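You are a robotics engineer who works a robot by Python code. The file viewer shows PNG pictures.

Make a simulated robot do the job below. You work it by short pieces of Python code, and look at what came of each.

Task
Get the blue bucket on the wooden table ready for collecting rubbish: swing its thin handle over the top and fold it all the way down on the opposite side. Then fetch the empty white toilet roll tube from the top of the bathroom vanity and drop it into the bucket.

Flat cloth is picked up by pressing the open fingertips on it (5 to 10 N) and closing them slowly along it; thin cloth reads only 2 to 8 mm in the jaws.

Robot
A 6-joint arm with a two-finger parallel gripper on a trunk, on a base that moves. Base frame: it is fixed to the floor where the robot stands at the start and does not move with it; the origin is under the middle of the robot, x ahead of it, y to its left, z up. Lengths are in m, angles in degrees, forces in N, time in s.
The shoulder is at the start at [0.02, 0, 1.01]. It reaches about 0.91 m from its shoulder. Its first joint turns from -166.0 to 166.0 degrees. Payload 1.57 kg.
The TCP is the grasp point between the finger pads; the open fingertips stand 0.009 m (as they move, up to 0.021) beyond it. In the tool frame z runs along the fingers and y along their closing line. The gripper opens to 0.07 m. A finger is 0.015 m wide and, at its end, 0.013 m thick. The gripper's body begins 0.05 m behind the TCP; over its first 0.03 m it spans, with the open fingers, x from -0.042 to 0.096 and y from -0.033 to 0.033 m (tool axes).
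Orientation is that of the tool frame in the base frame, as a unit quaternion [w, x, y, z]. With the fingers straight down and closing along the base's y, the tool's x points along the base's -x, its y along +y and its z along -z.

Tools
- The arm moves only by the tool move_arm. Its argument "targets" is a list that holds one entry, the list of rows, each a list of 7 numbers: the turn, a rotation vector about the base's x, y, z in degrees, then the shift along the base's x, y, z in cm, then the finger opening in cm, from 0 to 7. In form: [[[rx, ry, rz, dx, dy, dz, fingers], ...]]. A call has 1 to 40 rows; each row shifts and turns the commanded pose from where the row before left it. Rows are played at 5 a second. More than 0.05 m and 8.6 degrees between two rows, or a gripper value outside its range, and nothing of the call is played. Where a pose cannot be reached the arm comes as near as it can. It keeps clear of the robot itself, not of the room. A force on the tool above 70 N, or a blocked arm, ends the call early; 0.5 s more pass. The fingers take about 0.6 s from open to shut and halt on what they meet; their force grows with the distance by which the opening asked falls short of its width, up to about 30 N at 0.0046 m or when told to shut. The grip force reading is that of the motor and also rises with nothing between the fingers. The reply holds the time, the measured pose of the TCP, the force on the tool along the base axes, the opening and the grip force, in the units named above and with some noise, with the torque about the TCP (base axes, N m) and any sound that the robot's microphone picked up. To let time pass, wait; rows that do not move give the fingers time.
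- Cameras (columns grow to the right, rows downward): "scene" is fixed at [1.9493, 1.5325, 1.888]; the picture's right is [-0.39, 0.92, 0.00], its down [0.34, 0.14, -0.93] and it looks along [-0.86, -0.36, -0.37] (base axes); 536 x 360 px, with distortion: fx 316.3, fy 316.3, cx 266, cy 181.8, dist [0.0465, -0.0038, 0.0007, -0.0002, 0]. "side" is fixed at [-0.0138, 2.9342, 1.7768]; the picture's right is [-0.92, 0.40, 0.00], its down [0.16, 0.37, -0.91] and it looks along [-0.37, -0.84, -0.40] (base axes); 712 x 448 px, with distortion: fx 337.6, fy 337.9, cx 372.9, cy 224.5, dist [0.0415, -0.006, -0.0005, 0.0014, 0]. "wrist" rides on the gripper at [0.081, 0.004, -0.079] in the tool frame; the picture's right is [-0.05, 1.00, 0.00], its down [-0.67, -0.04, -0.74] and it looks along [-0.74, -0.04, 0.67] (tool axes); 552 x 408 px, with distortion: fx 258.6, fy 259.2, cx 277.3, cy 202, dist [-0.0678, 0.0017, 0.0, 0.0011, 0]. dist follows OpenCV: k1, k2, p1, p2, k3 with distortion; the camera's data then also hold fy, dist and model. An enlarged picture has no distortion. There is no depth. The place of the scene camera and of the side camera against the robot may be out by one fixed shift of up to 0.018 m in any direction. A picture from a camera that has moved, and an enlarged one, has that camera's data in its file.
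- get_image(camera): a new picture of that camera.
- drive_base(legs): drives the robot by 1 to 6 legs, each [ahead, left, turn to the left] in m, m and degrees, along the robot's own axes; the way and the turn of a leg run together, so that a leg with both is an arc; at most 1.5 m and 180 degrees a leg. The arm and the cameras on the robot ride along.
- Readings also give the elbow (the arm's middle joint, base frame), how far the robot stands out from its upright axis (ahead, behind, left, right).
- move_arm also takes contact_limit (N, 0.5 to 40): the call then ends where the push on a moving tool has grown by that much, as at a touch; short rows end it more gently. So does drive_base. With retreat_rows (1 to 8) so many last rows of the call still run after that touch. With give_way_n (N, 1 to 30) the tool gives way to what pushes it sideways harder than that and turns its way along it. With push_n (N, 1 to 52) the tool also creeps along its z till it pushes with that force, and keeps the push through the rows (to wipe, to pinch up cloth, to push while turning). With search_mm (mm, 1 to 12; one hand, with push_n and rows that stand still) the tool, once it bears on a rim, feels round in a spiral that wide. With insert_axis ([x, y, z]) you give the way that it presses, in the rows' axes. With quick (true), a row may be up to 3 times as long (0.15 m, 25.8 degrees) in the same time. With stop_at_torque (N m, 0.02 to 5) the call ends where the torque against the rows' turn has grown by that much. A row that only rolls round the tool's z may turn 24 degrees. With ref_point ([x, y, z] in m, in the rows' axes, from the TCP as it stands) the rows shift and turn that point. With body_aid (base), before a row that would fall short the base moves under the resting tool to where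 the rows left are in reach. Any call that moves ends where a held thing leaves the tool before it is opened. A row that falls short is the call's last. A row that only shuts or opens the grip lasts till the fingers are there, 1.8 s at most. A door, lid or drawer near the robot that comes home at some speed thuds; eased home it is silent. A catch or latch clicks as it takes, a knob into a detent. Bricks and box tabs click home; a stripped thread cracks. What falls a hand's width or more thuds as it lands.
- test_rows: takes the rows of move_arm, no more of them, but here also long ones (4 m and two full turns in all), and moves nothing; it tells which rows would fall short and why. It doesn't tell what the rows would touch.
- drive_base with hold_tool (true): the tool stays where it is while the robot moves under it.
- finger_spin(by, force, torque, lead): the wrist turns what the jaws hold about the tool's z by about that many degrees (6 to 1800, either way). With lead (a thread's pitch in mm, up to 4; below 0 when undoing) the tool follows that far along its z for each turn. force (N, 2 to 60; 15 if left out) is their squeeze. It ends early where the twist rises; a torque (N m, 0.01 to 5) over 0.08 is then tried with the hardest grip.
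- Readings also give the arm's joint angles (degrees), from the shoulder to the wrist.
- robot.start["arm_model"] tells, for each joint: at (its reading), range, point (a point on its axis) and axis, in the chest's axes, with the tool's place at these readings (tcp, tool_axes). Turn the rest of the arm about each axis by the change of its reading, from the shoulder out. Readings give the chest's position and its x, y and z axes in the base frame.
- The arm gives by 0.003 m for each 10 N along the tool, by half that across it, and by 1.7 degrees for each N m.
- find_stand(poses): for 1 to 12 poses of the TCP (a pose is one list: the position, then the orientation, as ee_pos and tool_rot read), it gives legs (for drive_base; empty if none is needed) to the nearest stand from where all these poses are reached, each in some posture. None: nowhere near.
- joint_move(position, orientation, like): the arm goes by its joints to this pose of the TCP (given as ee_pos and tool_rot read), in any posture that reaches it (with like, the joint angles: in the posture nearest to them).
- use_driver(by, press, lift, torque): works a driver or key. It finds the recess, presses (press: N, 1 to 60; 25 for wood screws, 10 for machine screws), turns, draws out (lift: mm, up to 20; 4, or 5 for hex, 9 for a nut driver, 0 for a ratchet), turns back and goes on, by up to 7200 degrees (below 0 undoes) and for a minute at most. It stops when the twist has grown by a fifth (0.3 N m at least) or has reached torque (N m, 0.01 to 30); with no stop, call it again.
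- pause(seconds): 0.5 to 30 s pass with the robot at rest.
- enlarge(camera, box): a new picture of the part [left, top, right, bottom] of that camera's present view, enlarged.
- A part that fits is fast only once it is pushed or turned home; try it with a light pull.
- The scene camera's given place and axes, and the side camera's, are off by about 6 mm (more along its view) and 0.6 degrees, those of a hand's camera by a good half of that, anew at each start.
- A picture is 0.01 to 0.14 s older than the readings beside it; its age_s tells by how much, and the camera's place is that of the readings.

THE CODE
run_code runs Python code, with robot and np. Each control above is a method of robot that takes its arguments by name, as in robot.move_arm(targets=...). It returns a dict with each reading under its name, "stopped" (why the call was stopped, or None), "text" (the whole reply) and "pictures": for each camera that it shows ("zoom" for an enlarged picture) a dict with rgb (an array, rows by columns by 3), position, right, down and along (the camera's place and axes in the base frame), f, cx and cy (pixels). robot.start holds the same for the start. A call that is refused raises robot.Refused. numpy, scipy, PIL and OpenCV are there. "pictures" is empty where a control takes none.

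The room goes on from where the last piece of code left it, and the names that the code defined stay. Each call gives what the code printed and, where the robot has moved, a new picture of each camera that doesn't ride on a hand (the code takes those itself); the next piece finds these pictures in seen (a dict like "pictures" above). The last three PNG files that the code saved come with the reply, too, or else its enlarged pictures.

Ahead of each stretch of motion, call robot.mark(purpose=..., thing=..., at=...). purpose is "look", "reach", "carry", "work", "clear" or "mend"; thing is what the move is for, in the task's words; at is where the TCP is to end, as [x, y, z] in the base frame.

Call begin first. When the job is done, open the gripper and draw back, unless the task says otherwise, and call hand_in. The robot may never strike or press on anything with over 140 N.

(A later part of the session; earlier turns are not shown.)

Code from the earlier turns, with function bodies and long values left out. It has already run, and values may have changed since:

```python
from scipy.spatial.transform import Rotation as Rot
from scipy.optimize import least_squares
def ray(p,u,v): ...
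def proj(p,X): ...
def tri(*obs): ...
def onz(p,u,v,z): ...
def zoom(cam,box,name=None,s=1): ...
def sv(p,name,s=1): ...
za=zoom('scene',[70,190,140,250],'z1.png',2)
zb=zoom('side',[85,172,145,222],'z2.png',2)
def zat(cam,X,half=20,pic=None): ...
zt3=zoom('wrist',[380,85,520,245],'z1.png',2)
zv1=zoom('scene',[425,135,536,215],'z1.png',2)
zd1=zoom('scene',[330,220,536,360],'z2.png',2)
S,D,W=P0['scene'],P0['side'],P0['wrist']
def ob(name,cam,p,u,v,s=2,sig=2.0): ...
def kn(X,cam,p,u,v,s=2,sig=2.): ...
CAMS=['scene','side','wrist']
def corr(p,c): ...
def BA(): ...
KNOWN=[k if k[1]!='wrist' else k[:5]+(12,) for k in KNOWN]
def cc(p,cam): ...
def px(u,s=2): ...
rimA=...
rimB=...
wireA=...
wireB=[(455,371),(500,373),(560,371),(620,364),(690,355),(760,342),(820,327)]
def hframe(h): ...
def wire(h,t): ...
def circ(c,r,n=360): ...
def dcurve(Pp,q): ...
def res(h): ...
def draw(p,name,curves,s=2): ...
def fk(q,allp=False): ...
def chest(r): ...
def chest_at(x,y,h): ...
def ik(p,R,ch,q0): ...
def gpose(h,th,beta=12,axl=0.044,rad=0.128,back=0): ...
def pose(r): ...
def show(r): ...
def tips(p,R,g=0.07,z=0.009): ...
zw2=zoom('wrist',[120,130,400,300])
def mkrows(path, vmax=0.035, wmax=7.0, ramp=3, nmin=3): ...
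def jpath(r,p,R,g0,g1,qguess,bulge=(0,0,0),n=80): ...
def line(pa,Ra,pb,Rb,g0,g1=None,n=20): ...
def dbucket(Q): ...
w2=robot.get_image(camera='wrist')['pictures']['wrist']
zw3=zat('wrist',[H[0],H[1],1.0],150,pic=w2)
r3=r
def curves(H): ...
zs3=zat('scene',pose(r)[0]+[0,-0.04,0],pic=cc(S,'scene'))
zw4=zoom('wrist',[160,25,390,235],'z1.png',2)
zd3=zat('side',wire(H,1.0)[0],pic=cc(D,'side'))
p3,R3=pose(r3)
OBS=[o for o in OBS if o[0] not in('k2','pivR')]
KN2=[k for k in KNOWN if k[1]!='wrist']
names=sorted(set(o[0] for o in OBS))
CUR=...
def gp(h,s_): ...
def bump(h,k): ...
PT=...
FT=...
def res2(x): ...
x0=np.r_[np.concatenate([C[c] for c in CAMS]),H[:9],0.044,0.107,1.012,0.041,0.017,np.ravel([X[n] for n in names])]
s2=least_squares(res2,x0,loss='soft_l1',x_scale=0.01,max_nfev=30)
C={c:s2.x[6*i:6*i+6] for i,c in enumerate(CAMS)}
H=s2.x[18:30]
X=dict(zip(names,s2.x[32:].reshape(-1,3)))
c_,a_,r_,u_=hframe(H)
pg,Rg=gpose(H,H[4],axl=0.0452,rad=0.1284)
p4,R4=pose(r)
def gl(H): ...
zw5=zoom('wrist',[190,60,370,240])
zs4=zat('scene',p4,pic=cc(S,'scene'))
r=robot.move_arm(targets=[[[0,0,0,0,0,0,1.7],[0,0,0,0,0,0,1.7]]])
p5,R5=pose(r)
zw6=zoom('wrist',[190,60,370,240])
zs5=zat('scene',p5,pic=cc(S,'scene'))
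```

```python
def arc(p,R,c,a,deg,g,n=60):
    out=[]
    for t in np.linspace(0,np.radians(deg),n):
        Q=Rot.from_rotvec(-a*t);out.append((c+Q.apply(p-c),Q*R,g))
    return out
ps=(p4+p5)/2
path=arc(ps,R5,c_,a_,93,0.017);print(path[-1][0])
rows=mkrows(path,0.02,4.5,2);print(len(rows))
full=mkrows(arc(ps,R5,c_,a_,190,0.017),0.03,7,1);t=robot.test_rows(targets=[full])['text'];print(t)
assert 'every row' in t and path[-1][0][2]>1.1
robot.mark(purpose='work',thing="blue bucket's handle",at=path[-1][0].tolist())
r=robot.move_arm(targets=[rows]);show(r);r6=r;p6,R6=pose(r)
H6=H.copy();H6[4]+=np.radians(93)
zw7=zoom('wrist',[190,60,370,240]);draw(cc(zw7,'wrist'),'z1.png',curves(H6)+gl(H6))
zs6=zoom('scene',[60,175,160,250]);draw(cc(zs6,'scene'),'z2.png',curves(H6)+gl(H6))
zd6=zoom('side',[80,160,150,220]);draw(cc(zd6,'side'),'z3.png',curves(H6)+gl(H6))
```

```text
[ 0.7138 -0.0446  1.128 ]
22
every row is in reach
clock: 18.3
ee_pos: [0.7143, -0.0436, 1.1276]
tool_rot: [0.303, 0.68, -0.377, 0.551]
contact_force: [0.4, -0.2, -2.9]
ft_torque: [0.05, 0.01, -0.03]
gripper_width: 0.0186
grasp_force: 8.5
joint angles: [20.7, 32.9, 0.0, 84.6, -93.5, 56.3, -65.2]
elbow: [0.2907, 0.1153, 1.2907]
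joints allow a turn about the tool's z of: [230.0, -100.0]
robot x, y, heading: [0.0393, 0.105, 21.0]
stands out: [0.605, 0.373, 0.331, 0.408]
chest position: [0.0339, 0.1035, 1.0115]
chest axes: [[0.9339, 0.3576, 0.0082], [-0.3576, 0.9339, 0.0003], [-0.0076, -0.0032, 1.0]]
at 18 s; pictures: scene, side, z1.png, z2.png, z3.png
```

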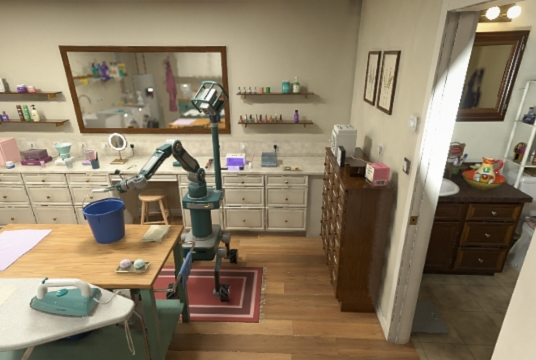

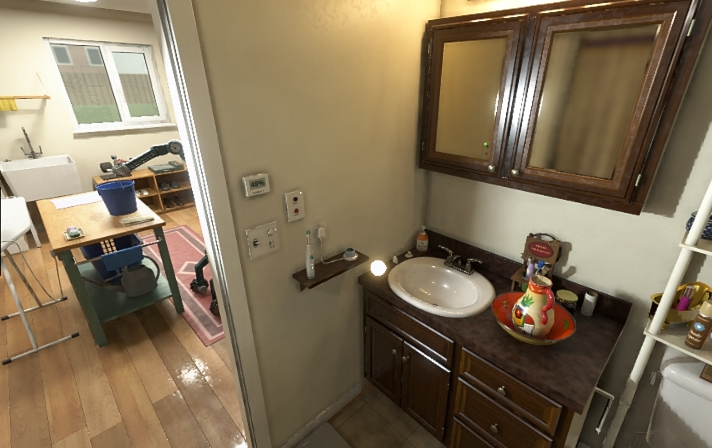

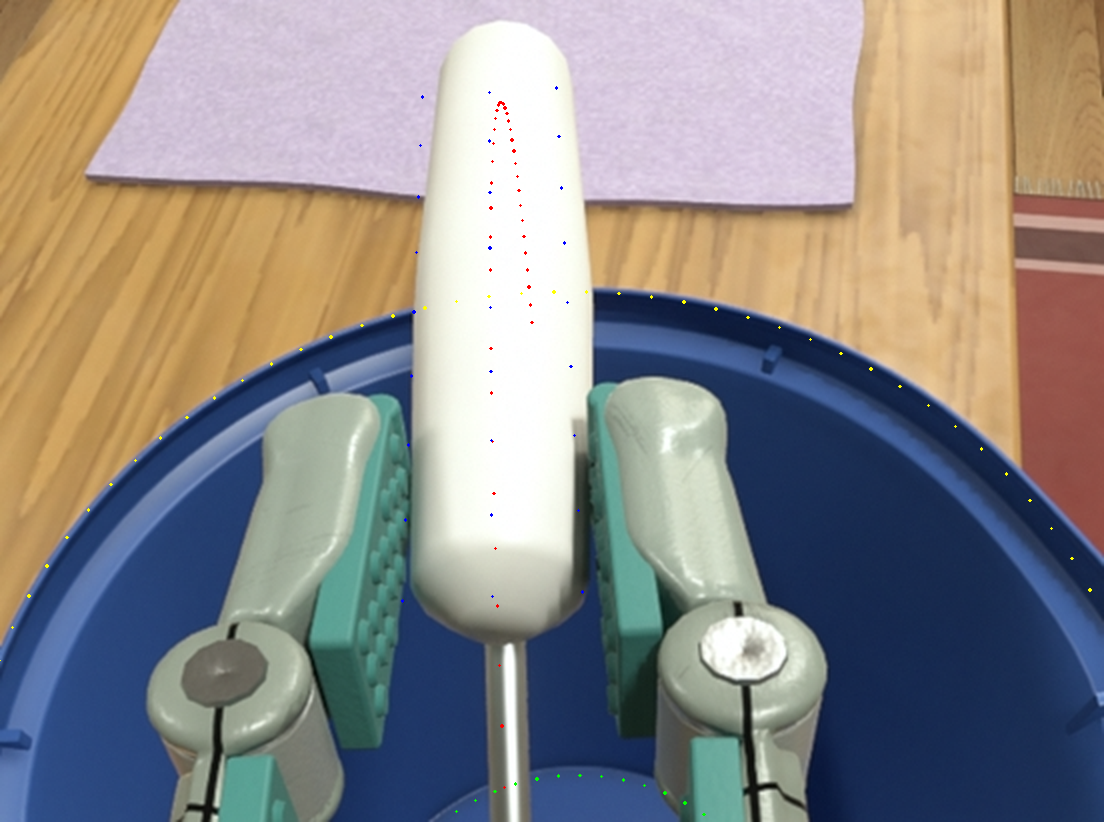

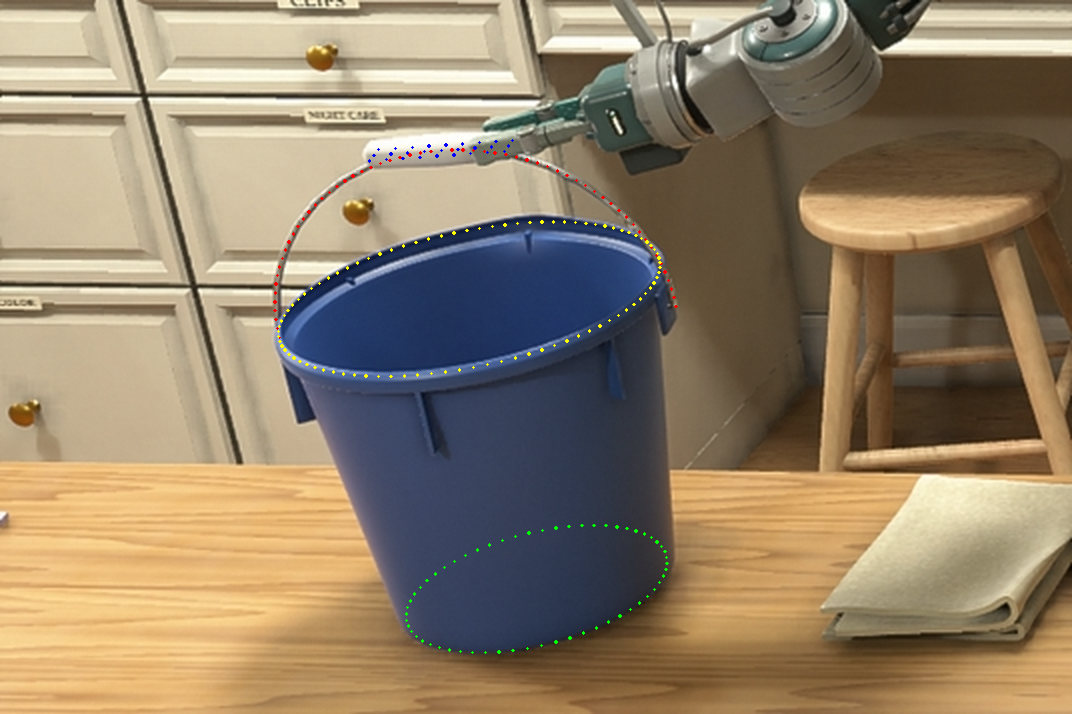

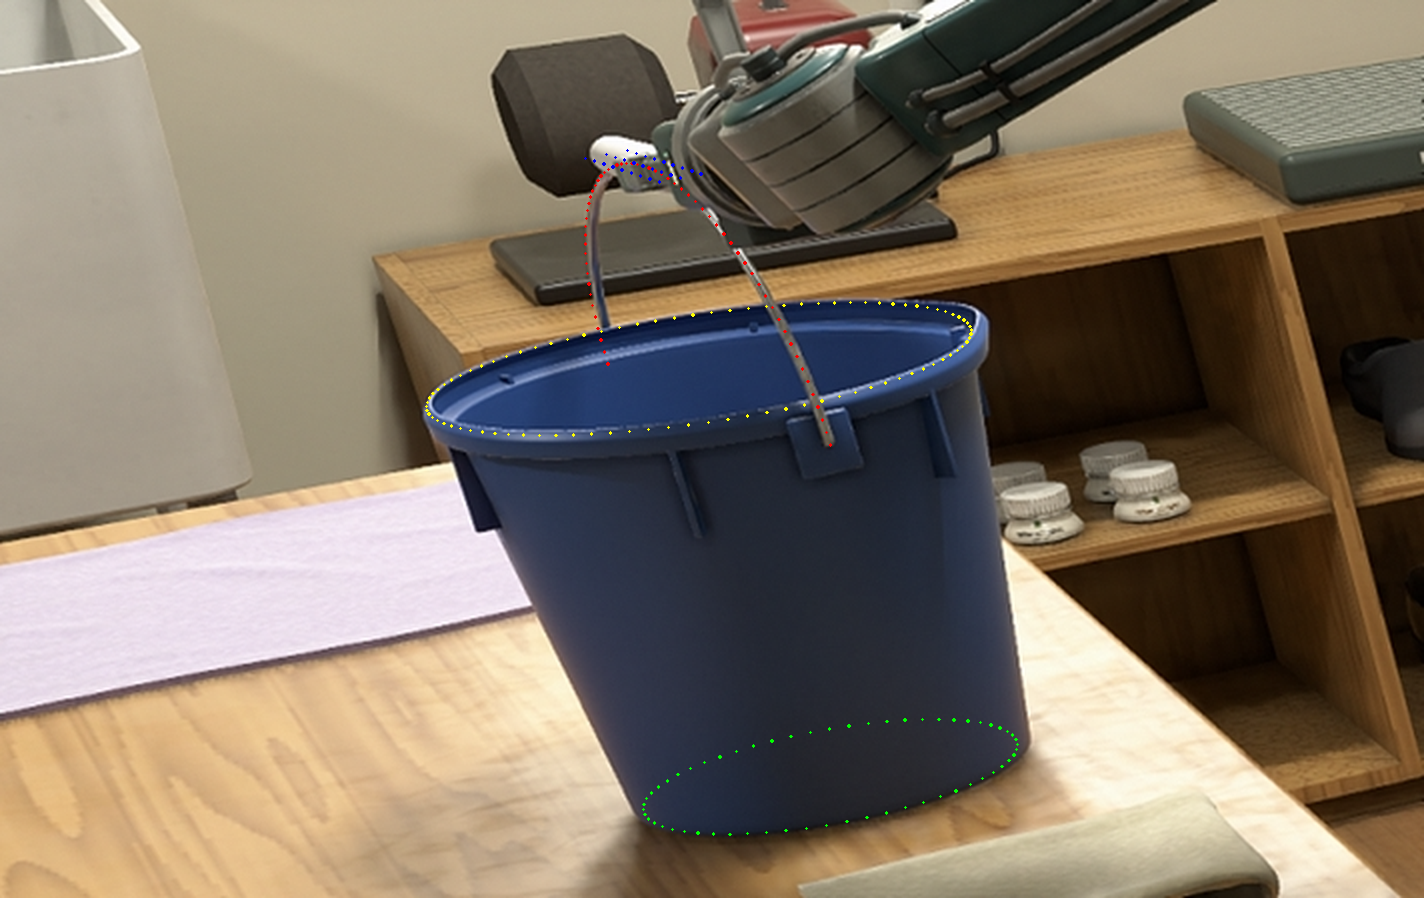

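```python
path=arc(p6,R6,c_,a_,90,0.017)
path=[(p+np.array([0,0,-0.0004])*min(1,i/10),R,g) for i,(p,R,g) in enumerate(path)]
robot.mark(purpose='work',thing="blue bucket's handle",at=path[-1][0].tolist())
r=robot.move_arm(targets=[mkrows(path,0.02,4.2,2)]);show(r);r7=r;p7,R7=pose(r)
def hang(p): d=p-c_;return np.degrees(np.arctan2(d[2],d@u_))%360
print(hang(p7))
H7=H.copy();H7[4]=np.radians(hang(p7))
zw8=zoom('wrist',[190,60,370,240]);draw(cc(zw8,'wrist'),'z1.png',curves(H7)+gl(H7))
zs7=zoom('scene',[60,175,160,250]);draw(cc(zs7,'scene'),'z2.png',curves(H7)+gl(H7))
zd7=zoom('side',[80,160,150,220]);draw(cc(zd7,'side'),'z3.png',curves(H7)+gl(H7))
```

```text
clock: 23.2
ee_pos: [0.6057, -0.1147, 0.9984]
tool_rot: [0.269, -0.267, 0.655, -0.654]
contact_force: [0.4, -0.1, 1.1]
ft_torque: [0.08, -0.04, 0.04]
gripper_width: 0.0186
grasp_force: 8.5
joint angles: [32.8, 32.9, 0.0, 119.4, -143.0, 66.9, 73.6]
elbow: [0.2812, 0.0718, 1.2936]
joints allow a turn about the tool's z of: [90.0, -240.0]
robot x, y, heading: [0.0393, 0.1051, 21.0]
stands out: [0.463, 0.373, 0.331, 0.43]
chest position: [0.0339, 0.1042, 1.0119]
chest axes: [[0.9338, 0.3576, 0.0087], [-0.3576, 0.9339, 0.0004], [-0.0079, -0.0035, 1.0]]
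180.27336563391086
at 23 s; pictures: scene, side, z1.png, z2.png, z3.png
```

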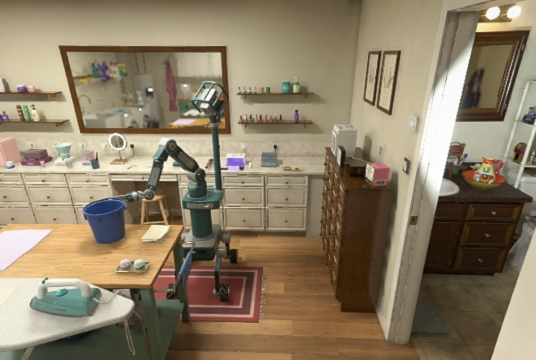

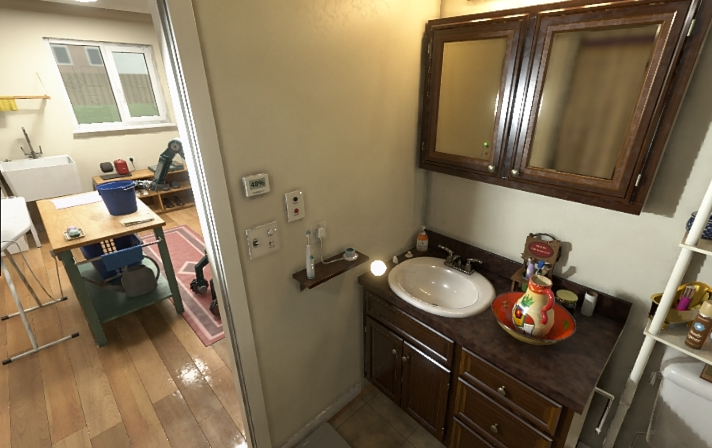

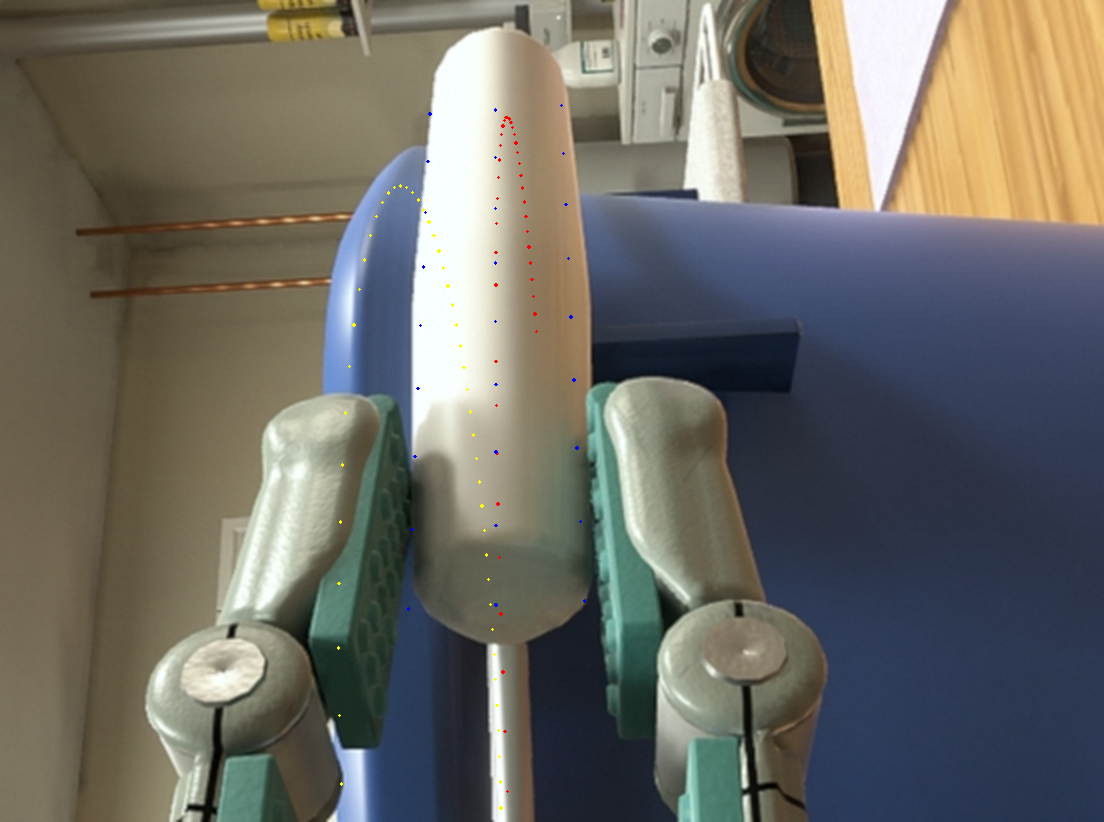

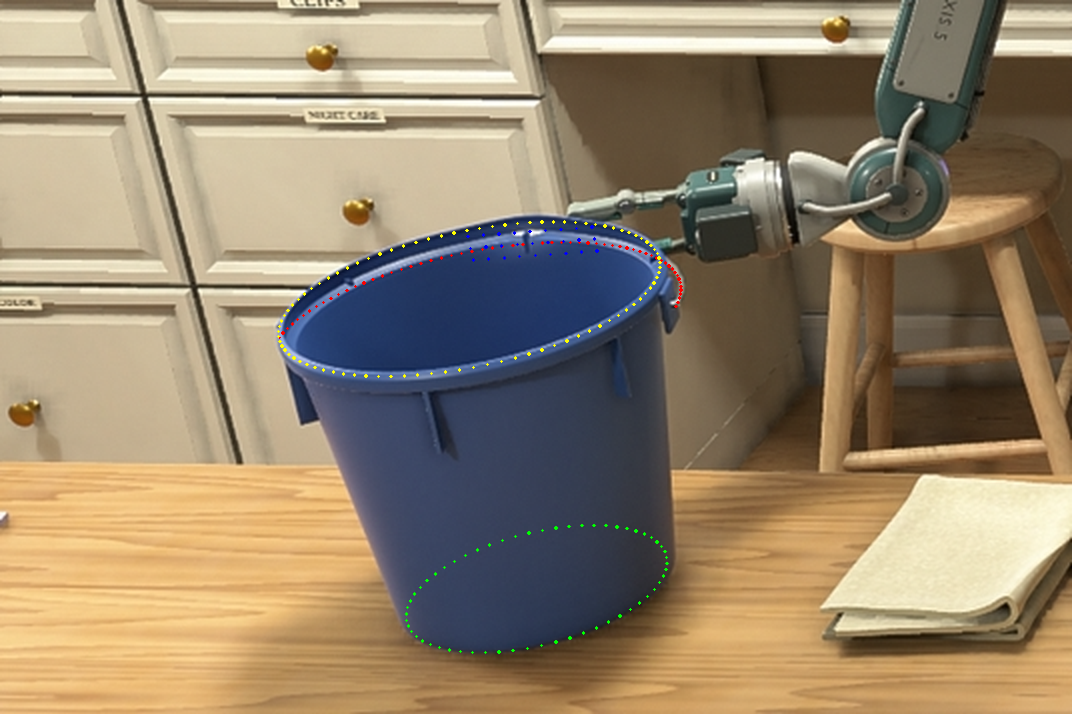

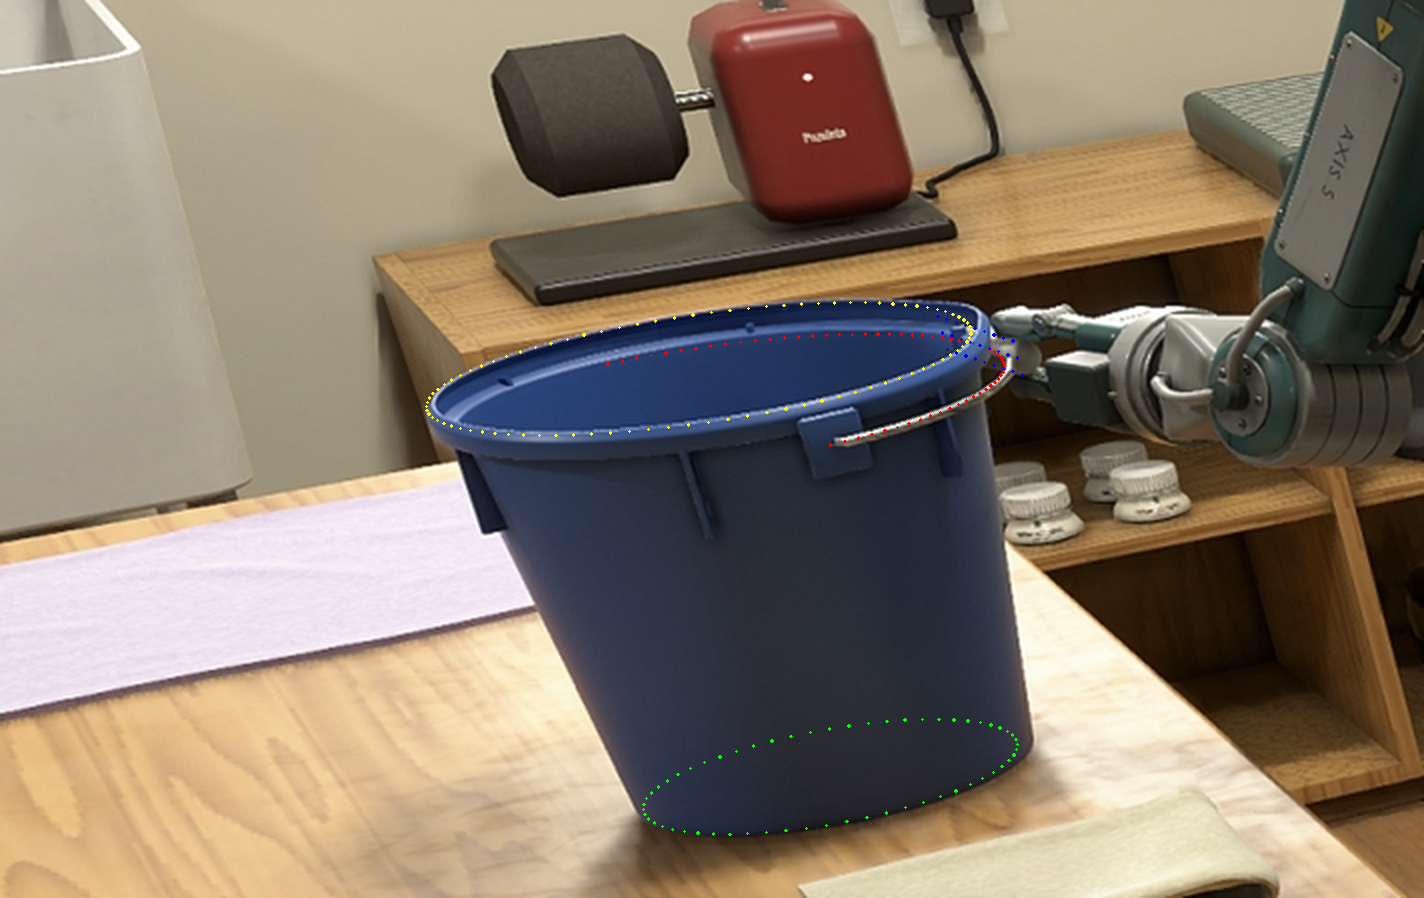

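```python
path=arc(p7,R7,c_,a_,7,0.017)
robot.mark(purpose='work',thing="blue bucket's handle",at=path[30][0].tolist())
r=robot.move_arm(targets=[mkrows(path,0.02,0.6,1)],contact_limit=2.5);show(r);r8=r;p8,R8=pose(r)
print(hang(p8))
H8=H.copy();H8[4]=np.radians(hang(p8));H8[2]+=np.radians(2)
zw9=zoom('wrist',[190,60,370,240]);draw(cc(zw9,'wrist'),'z1.png',curves(H8)+gl(H8))
zs8=zoom('scene',[60,175,160,250]);draw(cc(zs8,'scene'),'z2.png',curves(H8)+gl(H8))
zd8=zoom('side',[80,160,150,220]);draw(cc(zd8,'side'),'z3.png',curves(H8)+gl(H8))
```

```text
clock: 24.9
ee_pos: [0.6054, -0.1143, 0.9933]
tool_rot: [0.285, -0.253, 0.657, -0.65]
contact_force: [0.3, 0.1, 0.0]
ft_torque: [0.04, -0.02, 0.03]
gripper_width: 0.0186
grasp_force: 8.0
joint angles: [33.0, 33.8, 0.0, 119.5, -143.9, 68.3, 76.7]
elbow: [0.2883, 0.0676, 1.2883]
joints allow a turn about the tool's z of: [90.0, -250.0]
robot x, y, heading: [0.0393, 0.105, 21.0]
stands out: [0.464, 0.373, 0.331, 0.431]
chest position: [0.0339, 0.1042, 1.0119]
chest axes: [[0.9338, 0.3576, 0.0086], [-0.3576, 0.9339, 0.0004], [-0.0079, -0.0035, 1.0]]
stopped in row 6: the force on the tool changed by as much as was asked; the commanded pose now lies on the row's line, as far along as the tool got
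182.52571263427896
at 25 s; pictures: scene, side, z1.png, z2.png, z3.png
```

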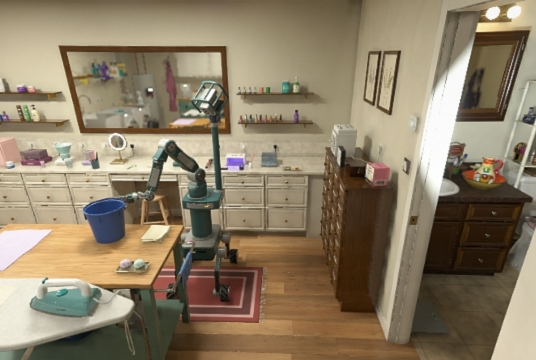

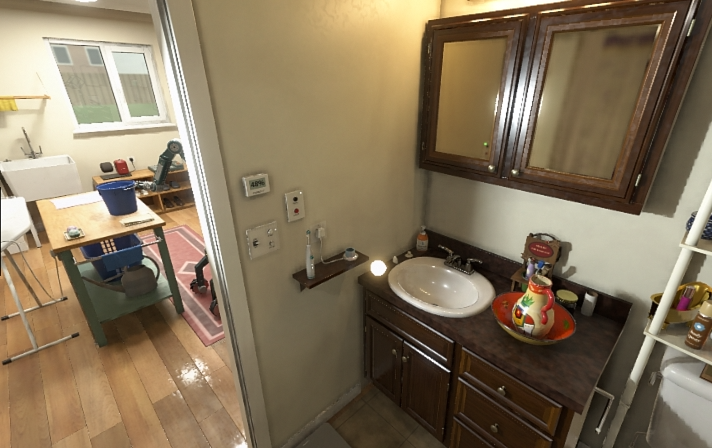

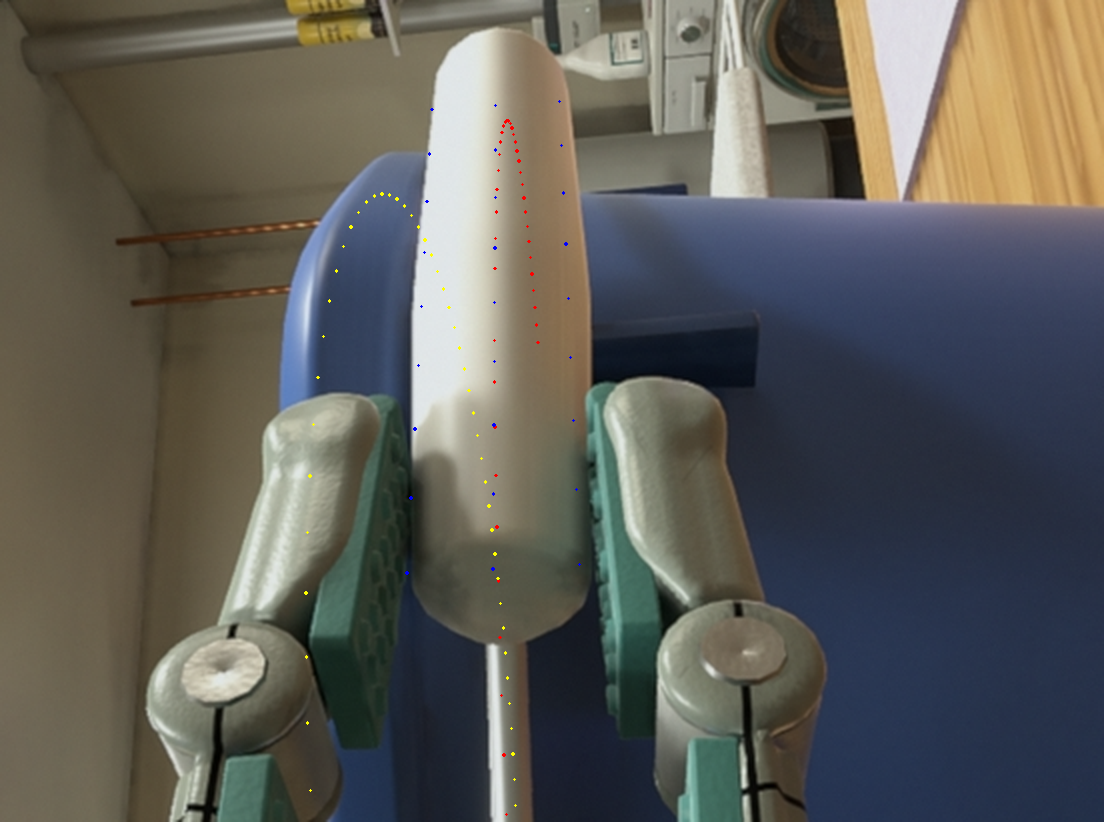

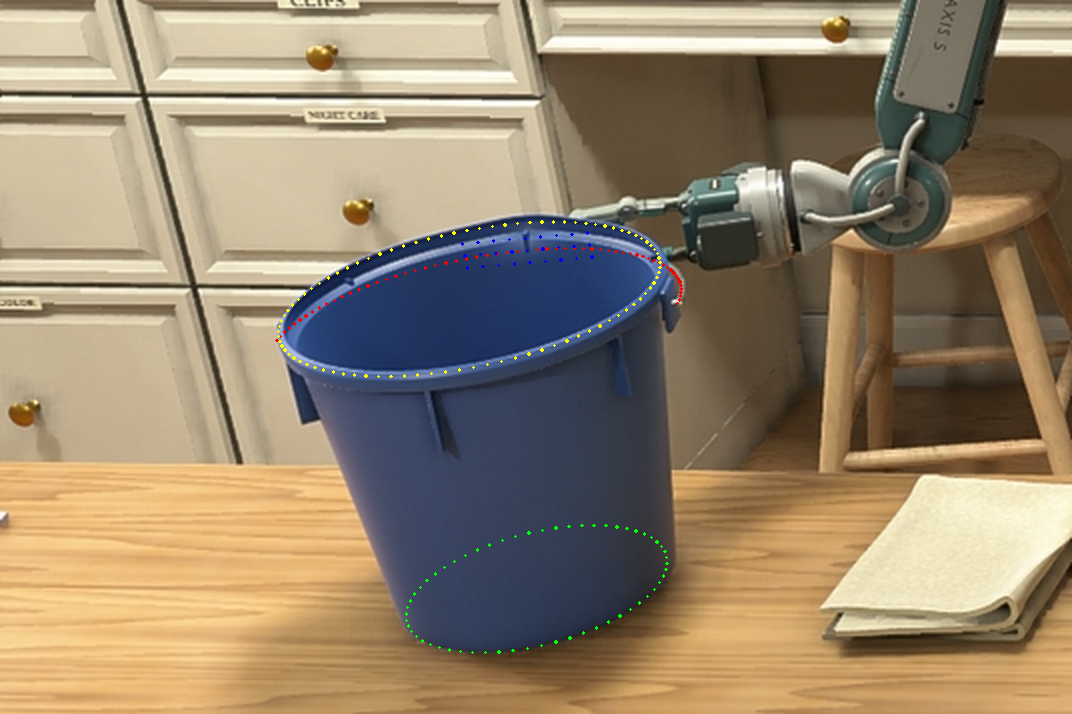

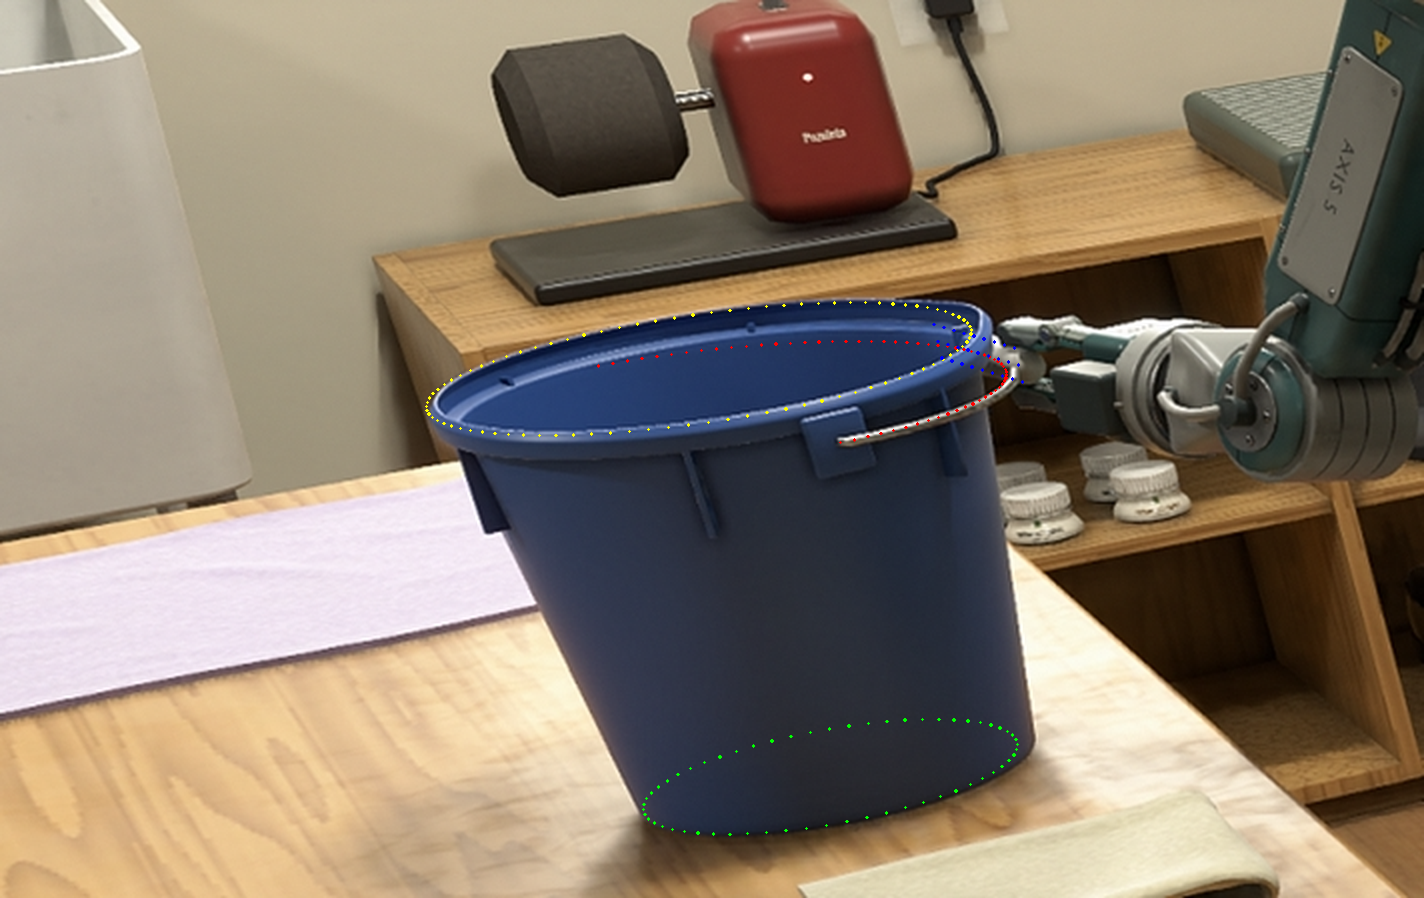

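```python
room=np.degrees(np.arctan2(*(X['B']-X['C'])[[1,0]]))-90
RR=Rot.from_euler('z',room,degrees=True)
def toR(P): return RR.inv().apply(P)
def toB(P): return RR.apply(P)
print(room)
for n in X: print(n,toR(X[n]))
print('robot',toR([0.0393,0.105,0]),'bucket',toR(c_),'scene',toR(S['position']),'side',toR(D['position']))
Z=cc(zd1,'scene')
for n,uv in dict(chestL=(78,473),chestR=(250,476),jambOut=(312,619),stop1=(355,628),stop2=(402,630),jambIn=(420,620),scaleN=(623,572),scaleF=(535,418),vanBase=(845,281),vanL=(497,277),toilet=(965,262),toilet2=(915,215),thr=(478,712)).items(): print(n,toR(onz(Z,*px(uv),0)))
# far jamb ray
for uv in [(815,712),(1068,10)]:
    o,d=ray(Z,*px(uv));o=toR(o);d=toR(d)
    print([o+d*(t-o[1])/d[1] for t in (1.38,1.42,1.46,1.5,1.54)])
print('wrist jamb',toR(onz(cc(zt3,'wrist'),*px((1064,620)),0)))
Dc=cc(D,'side')
for n,uv in dict(iron1=(158,669),iron2=(6,725),leg1=(205,693),leg2=(362,628),corner=(722,785),scale=(655,845)).items(): print(n,toR(onz(Dc,*px(uv),0)))
ze=zoom('scene',[400,0,536,360],'z1.png',2)
zv2=zoom('side',[440,150,712,448],'z2.png',2)
zv3=zoom('side',[545,275,635,335],'z3.png',2)
```

```text
20.997556595631238
A [0.4999 0.0834 0.7976]
B [1.0963 0.0839 0.7981]
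C [ 1.0963 -1.1137  0.7982]
ball [ 0.9782 -0.0181  0.8306]
jar [-0.4044  2.4709  0.9085]
jug [-0.1843  2.3782  1.0505]
k1 [0.0425 2.4294 0.675 ]
l1 [ 1.0047 -0.7408  0.8033]
l2 [ 1.0219 -1.0371  0.8055]
l3 [ 0.5834 -0.7596  0.804 ]
rib [ 0.696  -0.2388  0.9616]
rug [0.5557 0.5802 0.005 ]
sh [-0.256   2.7372  0.9749]
sign [-0.4656  2.316   1.0585]
t2 [ 0.7293 -0.1185  0.8093]
tube [-0.4797  2.543   0.9135]
robot [0.0743 0.0839 0.    ] bucket [ 0.6601 -0.3409  0.999 ] scene [2.369  0.7322 1.888 ] side [1.0385 2.7443 1.7768]
chestL [ 0.4277  1.216  -0.    ]
chestR [0.4262 1.4756 0.    ]
jambOut [0.6863 1.4893 0.    ]
stop1 [0.6994 1.5431 0.    ]
stop2 [ 0.7007  1.6057 -0.    ]
jambIn [0.6835 1.6361 0.    ]
scaleN [ 0.5925  1.9515 -0.    ]
scaleF [0.29   1.9585 0.    ]
vanBase [-0.0663  2.6484  0.    ]
vanL [-0.0611  2.0419 -0.    ]
toilet [-0.1259  2.8938  0.    ]
toilet2 [-0.2655  2.8946  0.    ]
thr [0.8249 1.6582 0.    ]
[array([1.6301, 1.38  , 0.9824]), array([1.5839, 1.42  , 0.927 ]), array([1.5377, 1.46  , 0.8716]), array([1.4916, 1.5   , 0.8162]), array([1.4454, 1.54  , 0.7608])]
[array([1.6368, 1.38  , 1.4766]), array([1.591 , 1.42  , 1.4516]), array([1.5453, 1.46  , 1.4266]), array([1.4995, 1.5   , 1.4017]), array([1.4538, 1.54  , 1.3767])]
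wrist jamb [2.4948 1.2896 0.    ]
iron1 [ 1.1522 -0.2174  0.    ]
iron2 [ 1.533  -0.2361  0.    ]
leg1 [1.0579 0.0538 0.    ]
leg2 [0.5562 0.0637 0.    ]
corner [0.0399 1.6397 0.    ]
scale [0.3029 1.6479 0.    ]
at 25 s; pictures: z1.png, z2.png, z3.png
```

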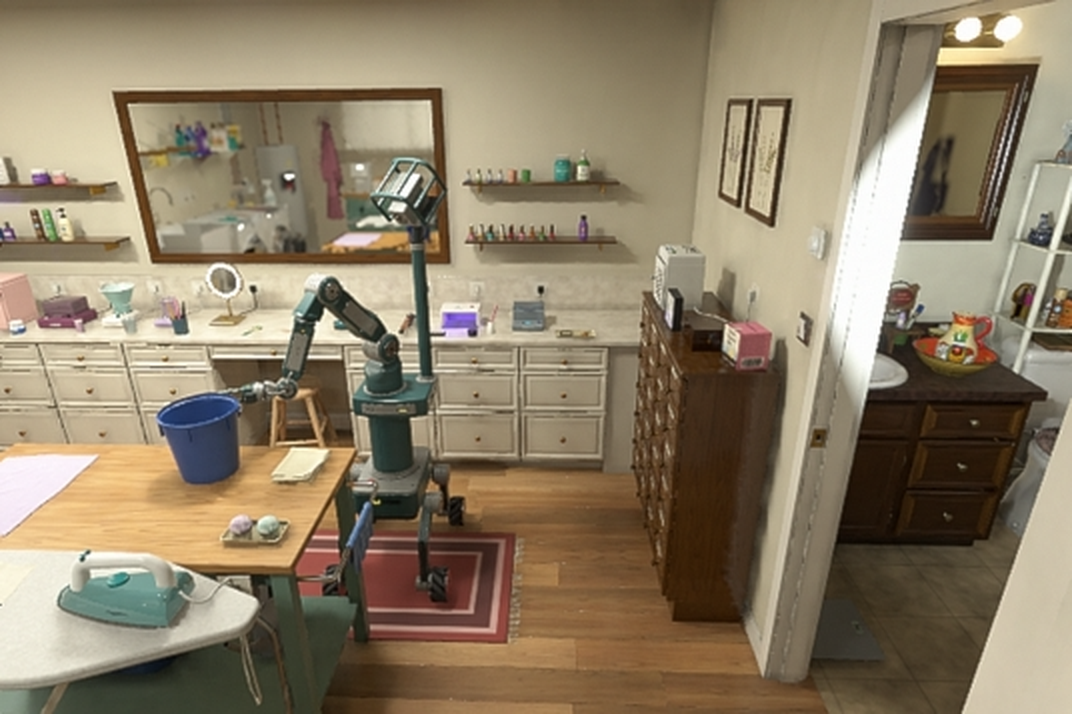

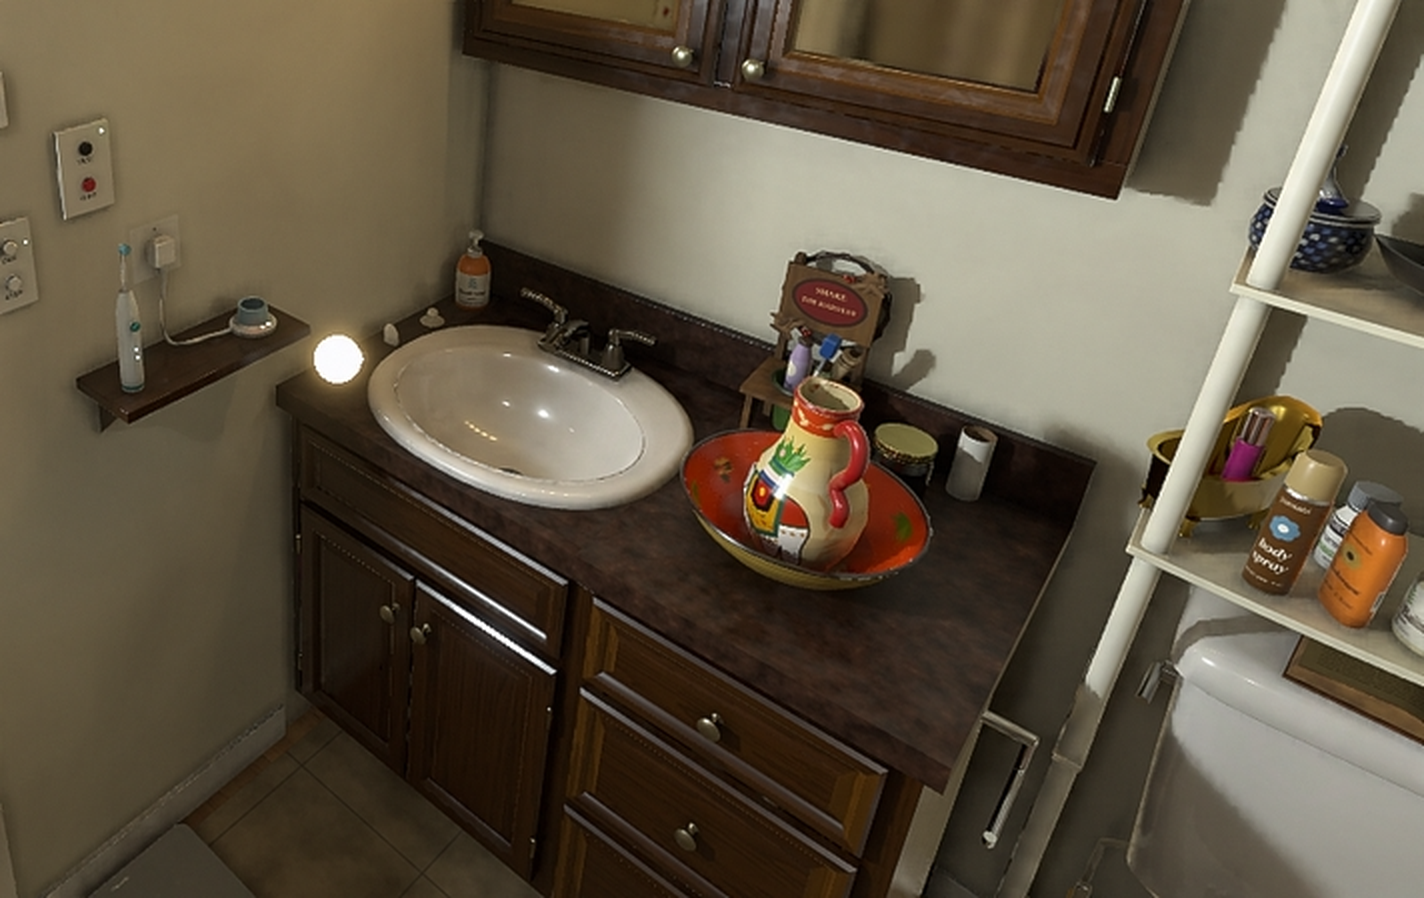

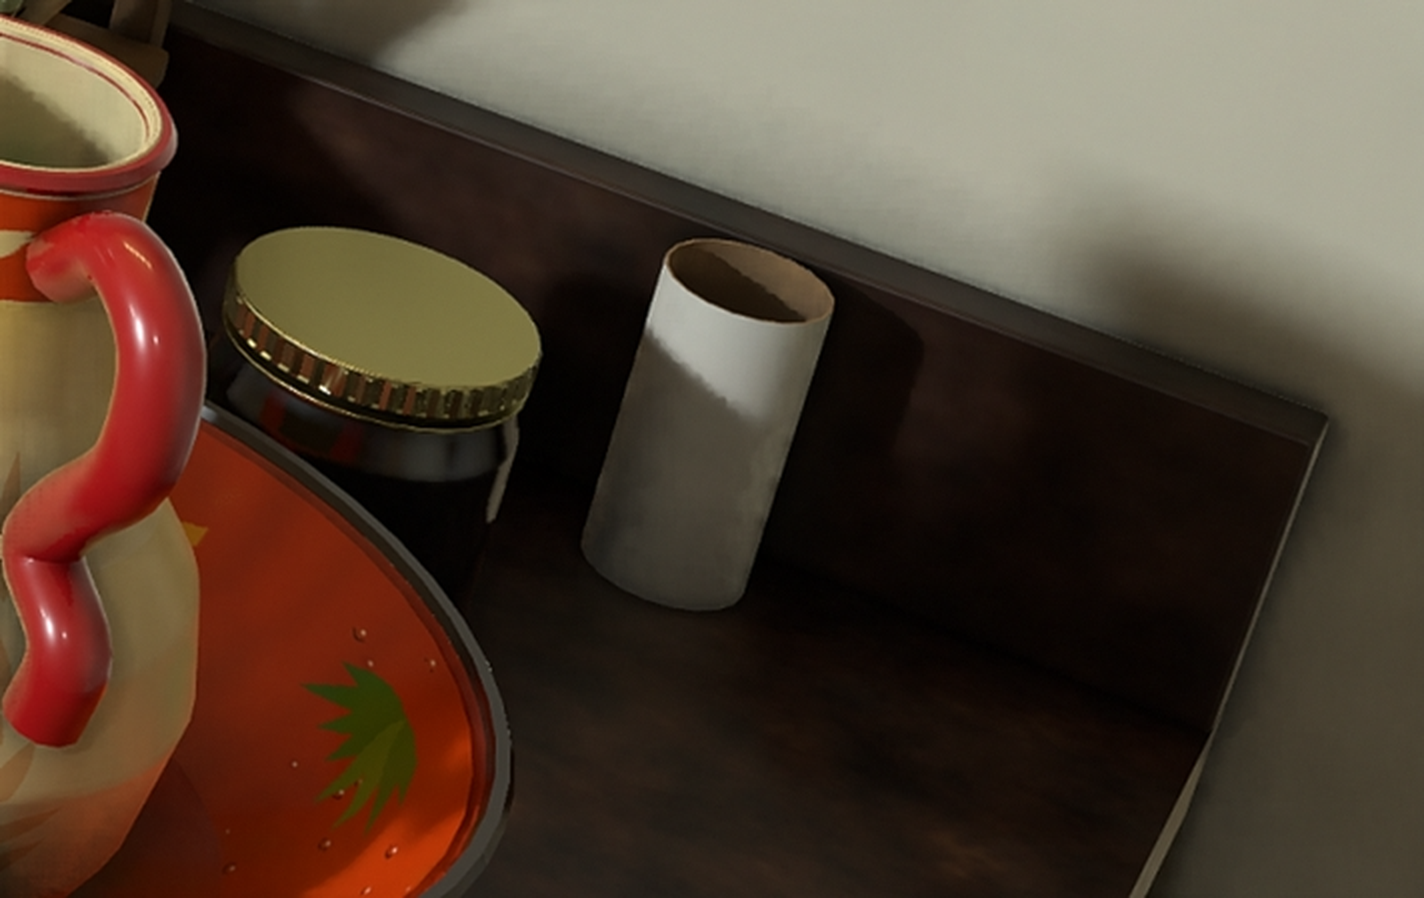

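```python
V1,V2,V3=cc(zv1,'scene'),cc(zv2,'side'),cc(zv3,'side')
def T2(a,pa,b,pb):
    P,e=tri((pa,*px(a)),(pb,*px(b)));return toR(P),np.round(e[0],4)
print('tube top',T2((524,256),V1,(749,281),V3))
print('jar',T2((492,285),V1,(387,308),V3))
print('vanity corner',T2((987,556),V1,(951,767),V2))
print('jug mouth',T2((617,210),V1,(829,396),V2))
print('jug handle low',T2((679,364),V1,(838,520),V2))
print('jug handle up',T2((700,228),V1,(849,427),V2))
print('jug handle out',T2((728,258),V1,(860,448),V2))
ZV=0.8145
for n,uv in dict(tubeBaseFront=(655,603),bsBase=(1208,735),bsBase2=(765,558)).items(): print(n,toR(onz(V3,*px(uv),ZV)))
for n,uv in dict(bsTopWall=(1328,415),bsTopFront=(1313,445),tL=(663,262),tR=(834,302)).items(): print(n,toR(onz(V3,*px(uv),0.9135)))
for z in (0.89,0.9,0.91,0.92):
  for pic,L in[(V1,[(383,340),(420,385),(500,412),(600,427),(700,430),(750,418),(760,398),(720,367),(440,315)]),(V2,[(682,470),(700,517),(760,563),(830,579),(900,567),(932,525),(905,485),(740,431),(705,441)])]:
    Q=toR(np.array([onz(pic,*px(u),z) for u in L]))[:,:2];f=least_squares(lambda x:np.linalg.norm(Q-x[:2],axis=1)-x[2],[-.2,2.4,0.15]);print(z,f.x)
def tdir(az,pitch,flip=False):
    a=np.radians(az+room);p=np.radians(pitch)
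    z=np.array([np.cos(a)*np.cos(p),np.sin(a)*np.cos(p),-np.sin(p)]);x=np.array([np.cos(a)*np.sin(p),np.sin(a)*np.sin(p),np.cos(p)])
    if flip:x=-x
    return Rot.from_matrix(np.c_[x,np.cross(z,x),z])
def wq(R): return np.roll(R.as_quat(),1).tolist()
for az,pt in [(180,0),(180,20),(200,30),(180,45),(180,60),(180,90)]:
    try:
        o=robot.find_stand(poses=[toB([-0.48,2.543,0.895]).tolist()+wq(tdir(az,pt))]);print(az,pt,o['text'])
    except Exception as e: print(az,pt,e)
zr=zoom('scene',[150,195,255,305],'z1.png',2)
zto=zoom('scene',[480,190,536,290],'z2.png',2)
```

```text
tube top (array([-0.4798,  2.5427,  0.9142]), np.float64(0.0008))
jar (array([-0.4043,  2.4711,  0.908 ]), np.float64(0.0002))
vanity corner (array([0.0335, 2.6735, 0.8141]), np.float64(0.0016))
jug mouth (array([-0.1744,  2.4211,  1.0625]), np.float64(0.0013))
jug handle low (array([-0.1222,  2.4768,  0.9328]), np.float64(0.0015))
jug handle up (array([-0.1236,  2.4637,  1.0622]), np.float64(0.0013))
jug handle out (array([-0.1116,  2.4839,  1.0428]), np.float64(0.006))
tubeBaseFront [-0.4592  2.5465  0.8145]
bsBase [-0.5055  2.6744  0.8145]
bsBase2 [-0.5051  2.5631  0.8145]
bsTopWall [-0.5251  2.674   0.9135]
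bsTopFront [-0.5061  2.6741  0.9135]
tL [-0.4754  2.5218  0.9135]
tR [-0.4883  2.5624  0.9135]
0.89 [-0.2123  2.4348  0.1535]
0.89 [-0.1948  2.4098  0.1535]
0.9 [-0.1861  2.4176  0.1519]
0.9 [-0.1808  2.4136  0.1518]
0.91 [-0.16    2.4004  0.1504]
0.91 [-0.1668  2.4174  0.1501]
0.92 [-0.1339  2.3832  0.1488]
0.92 [-0.1527  2.4212  0.1483]
180 0 legs: None
180 20 legs: None
200 30 legs: None
180 45 legs: None
180 60 legs: None
180 90 legs: None
at 25 s; pictures: scene, side, z1.png, z2.png
```

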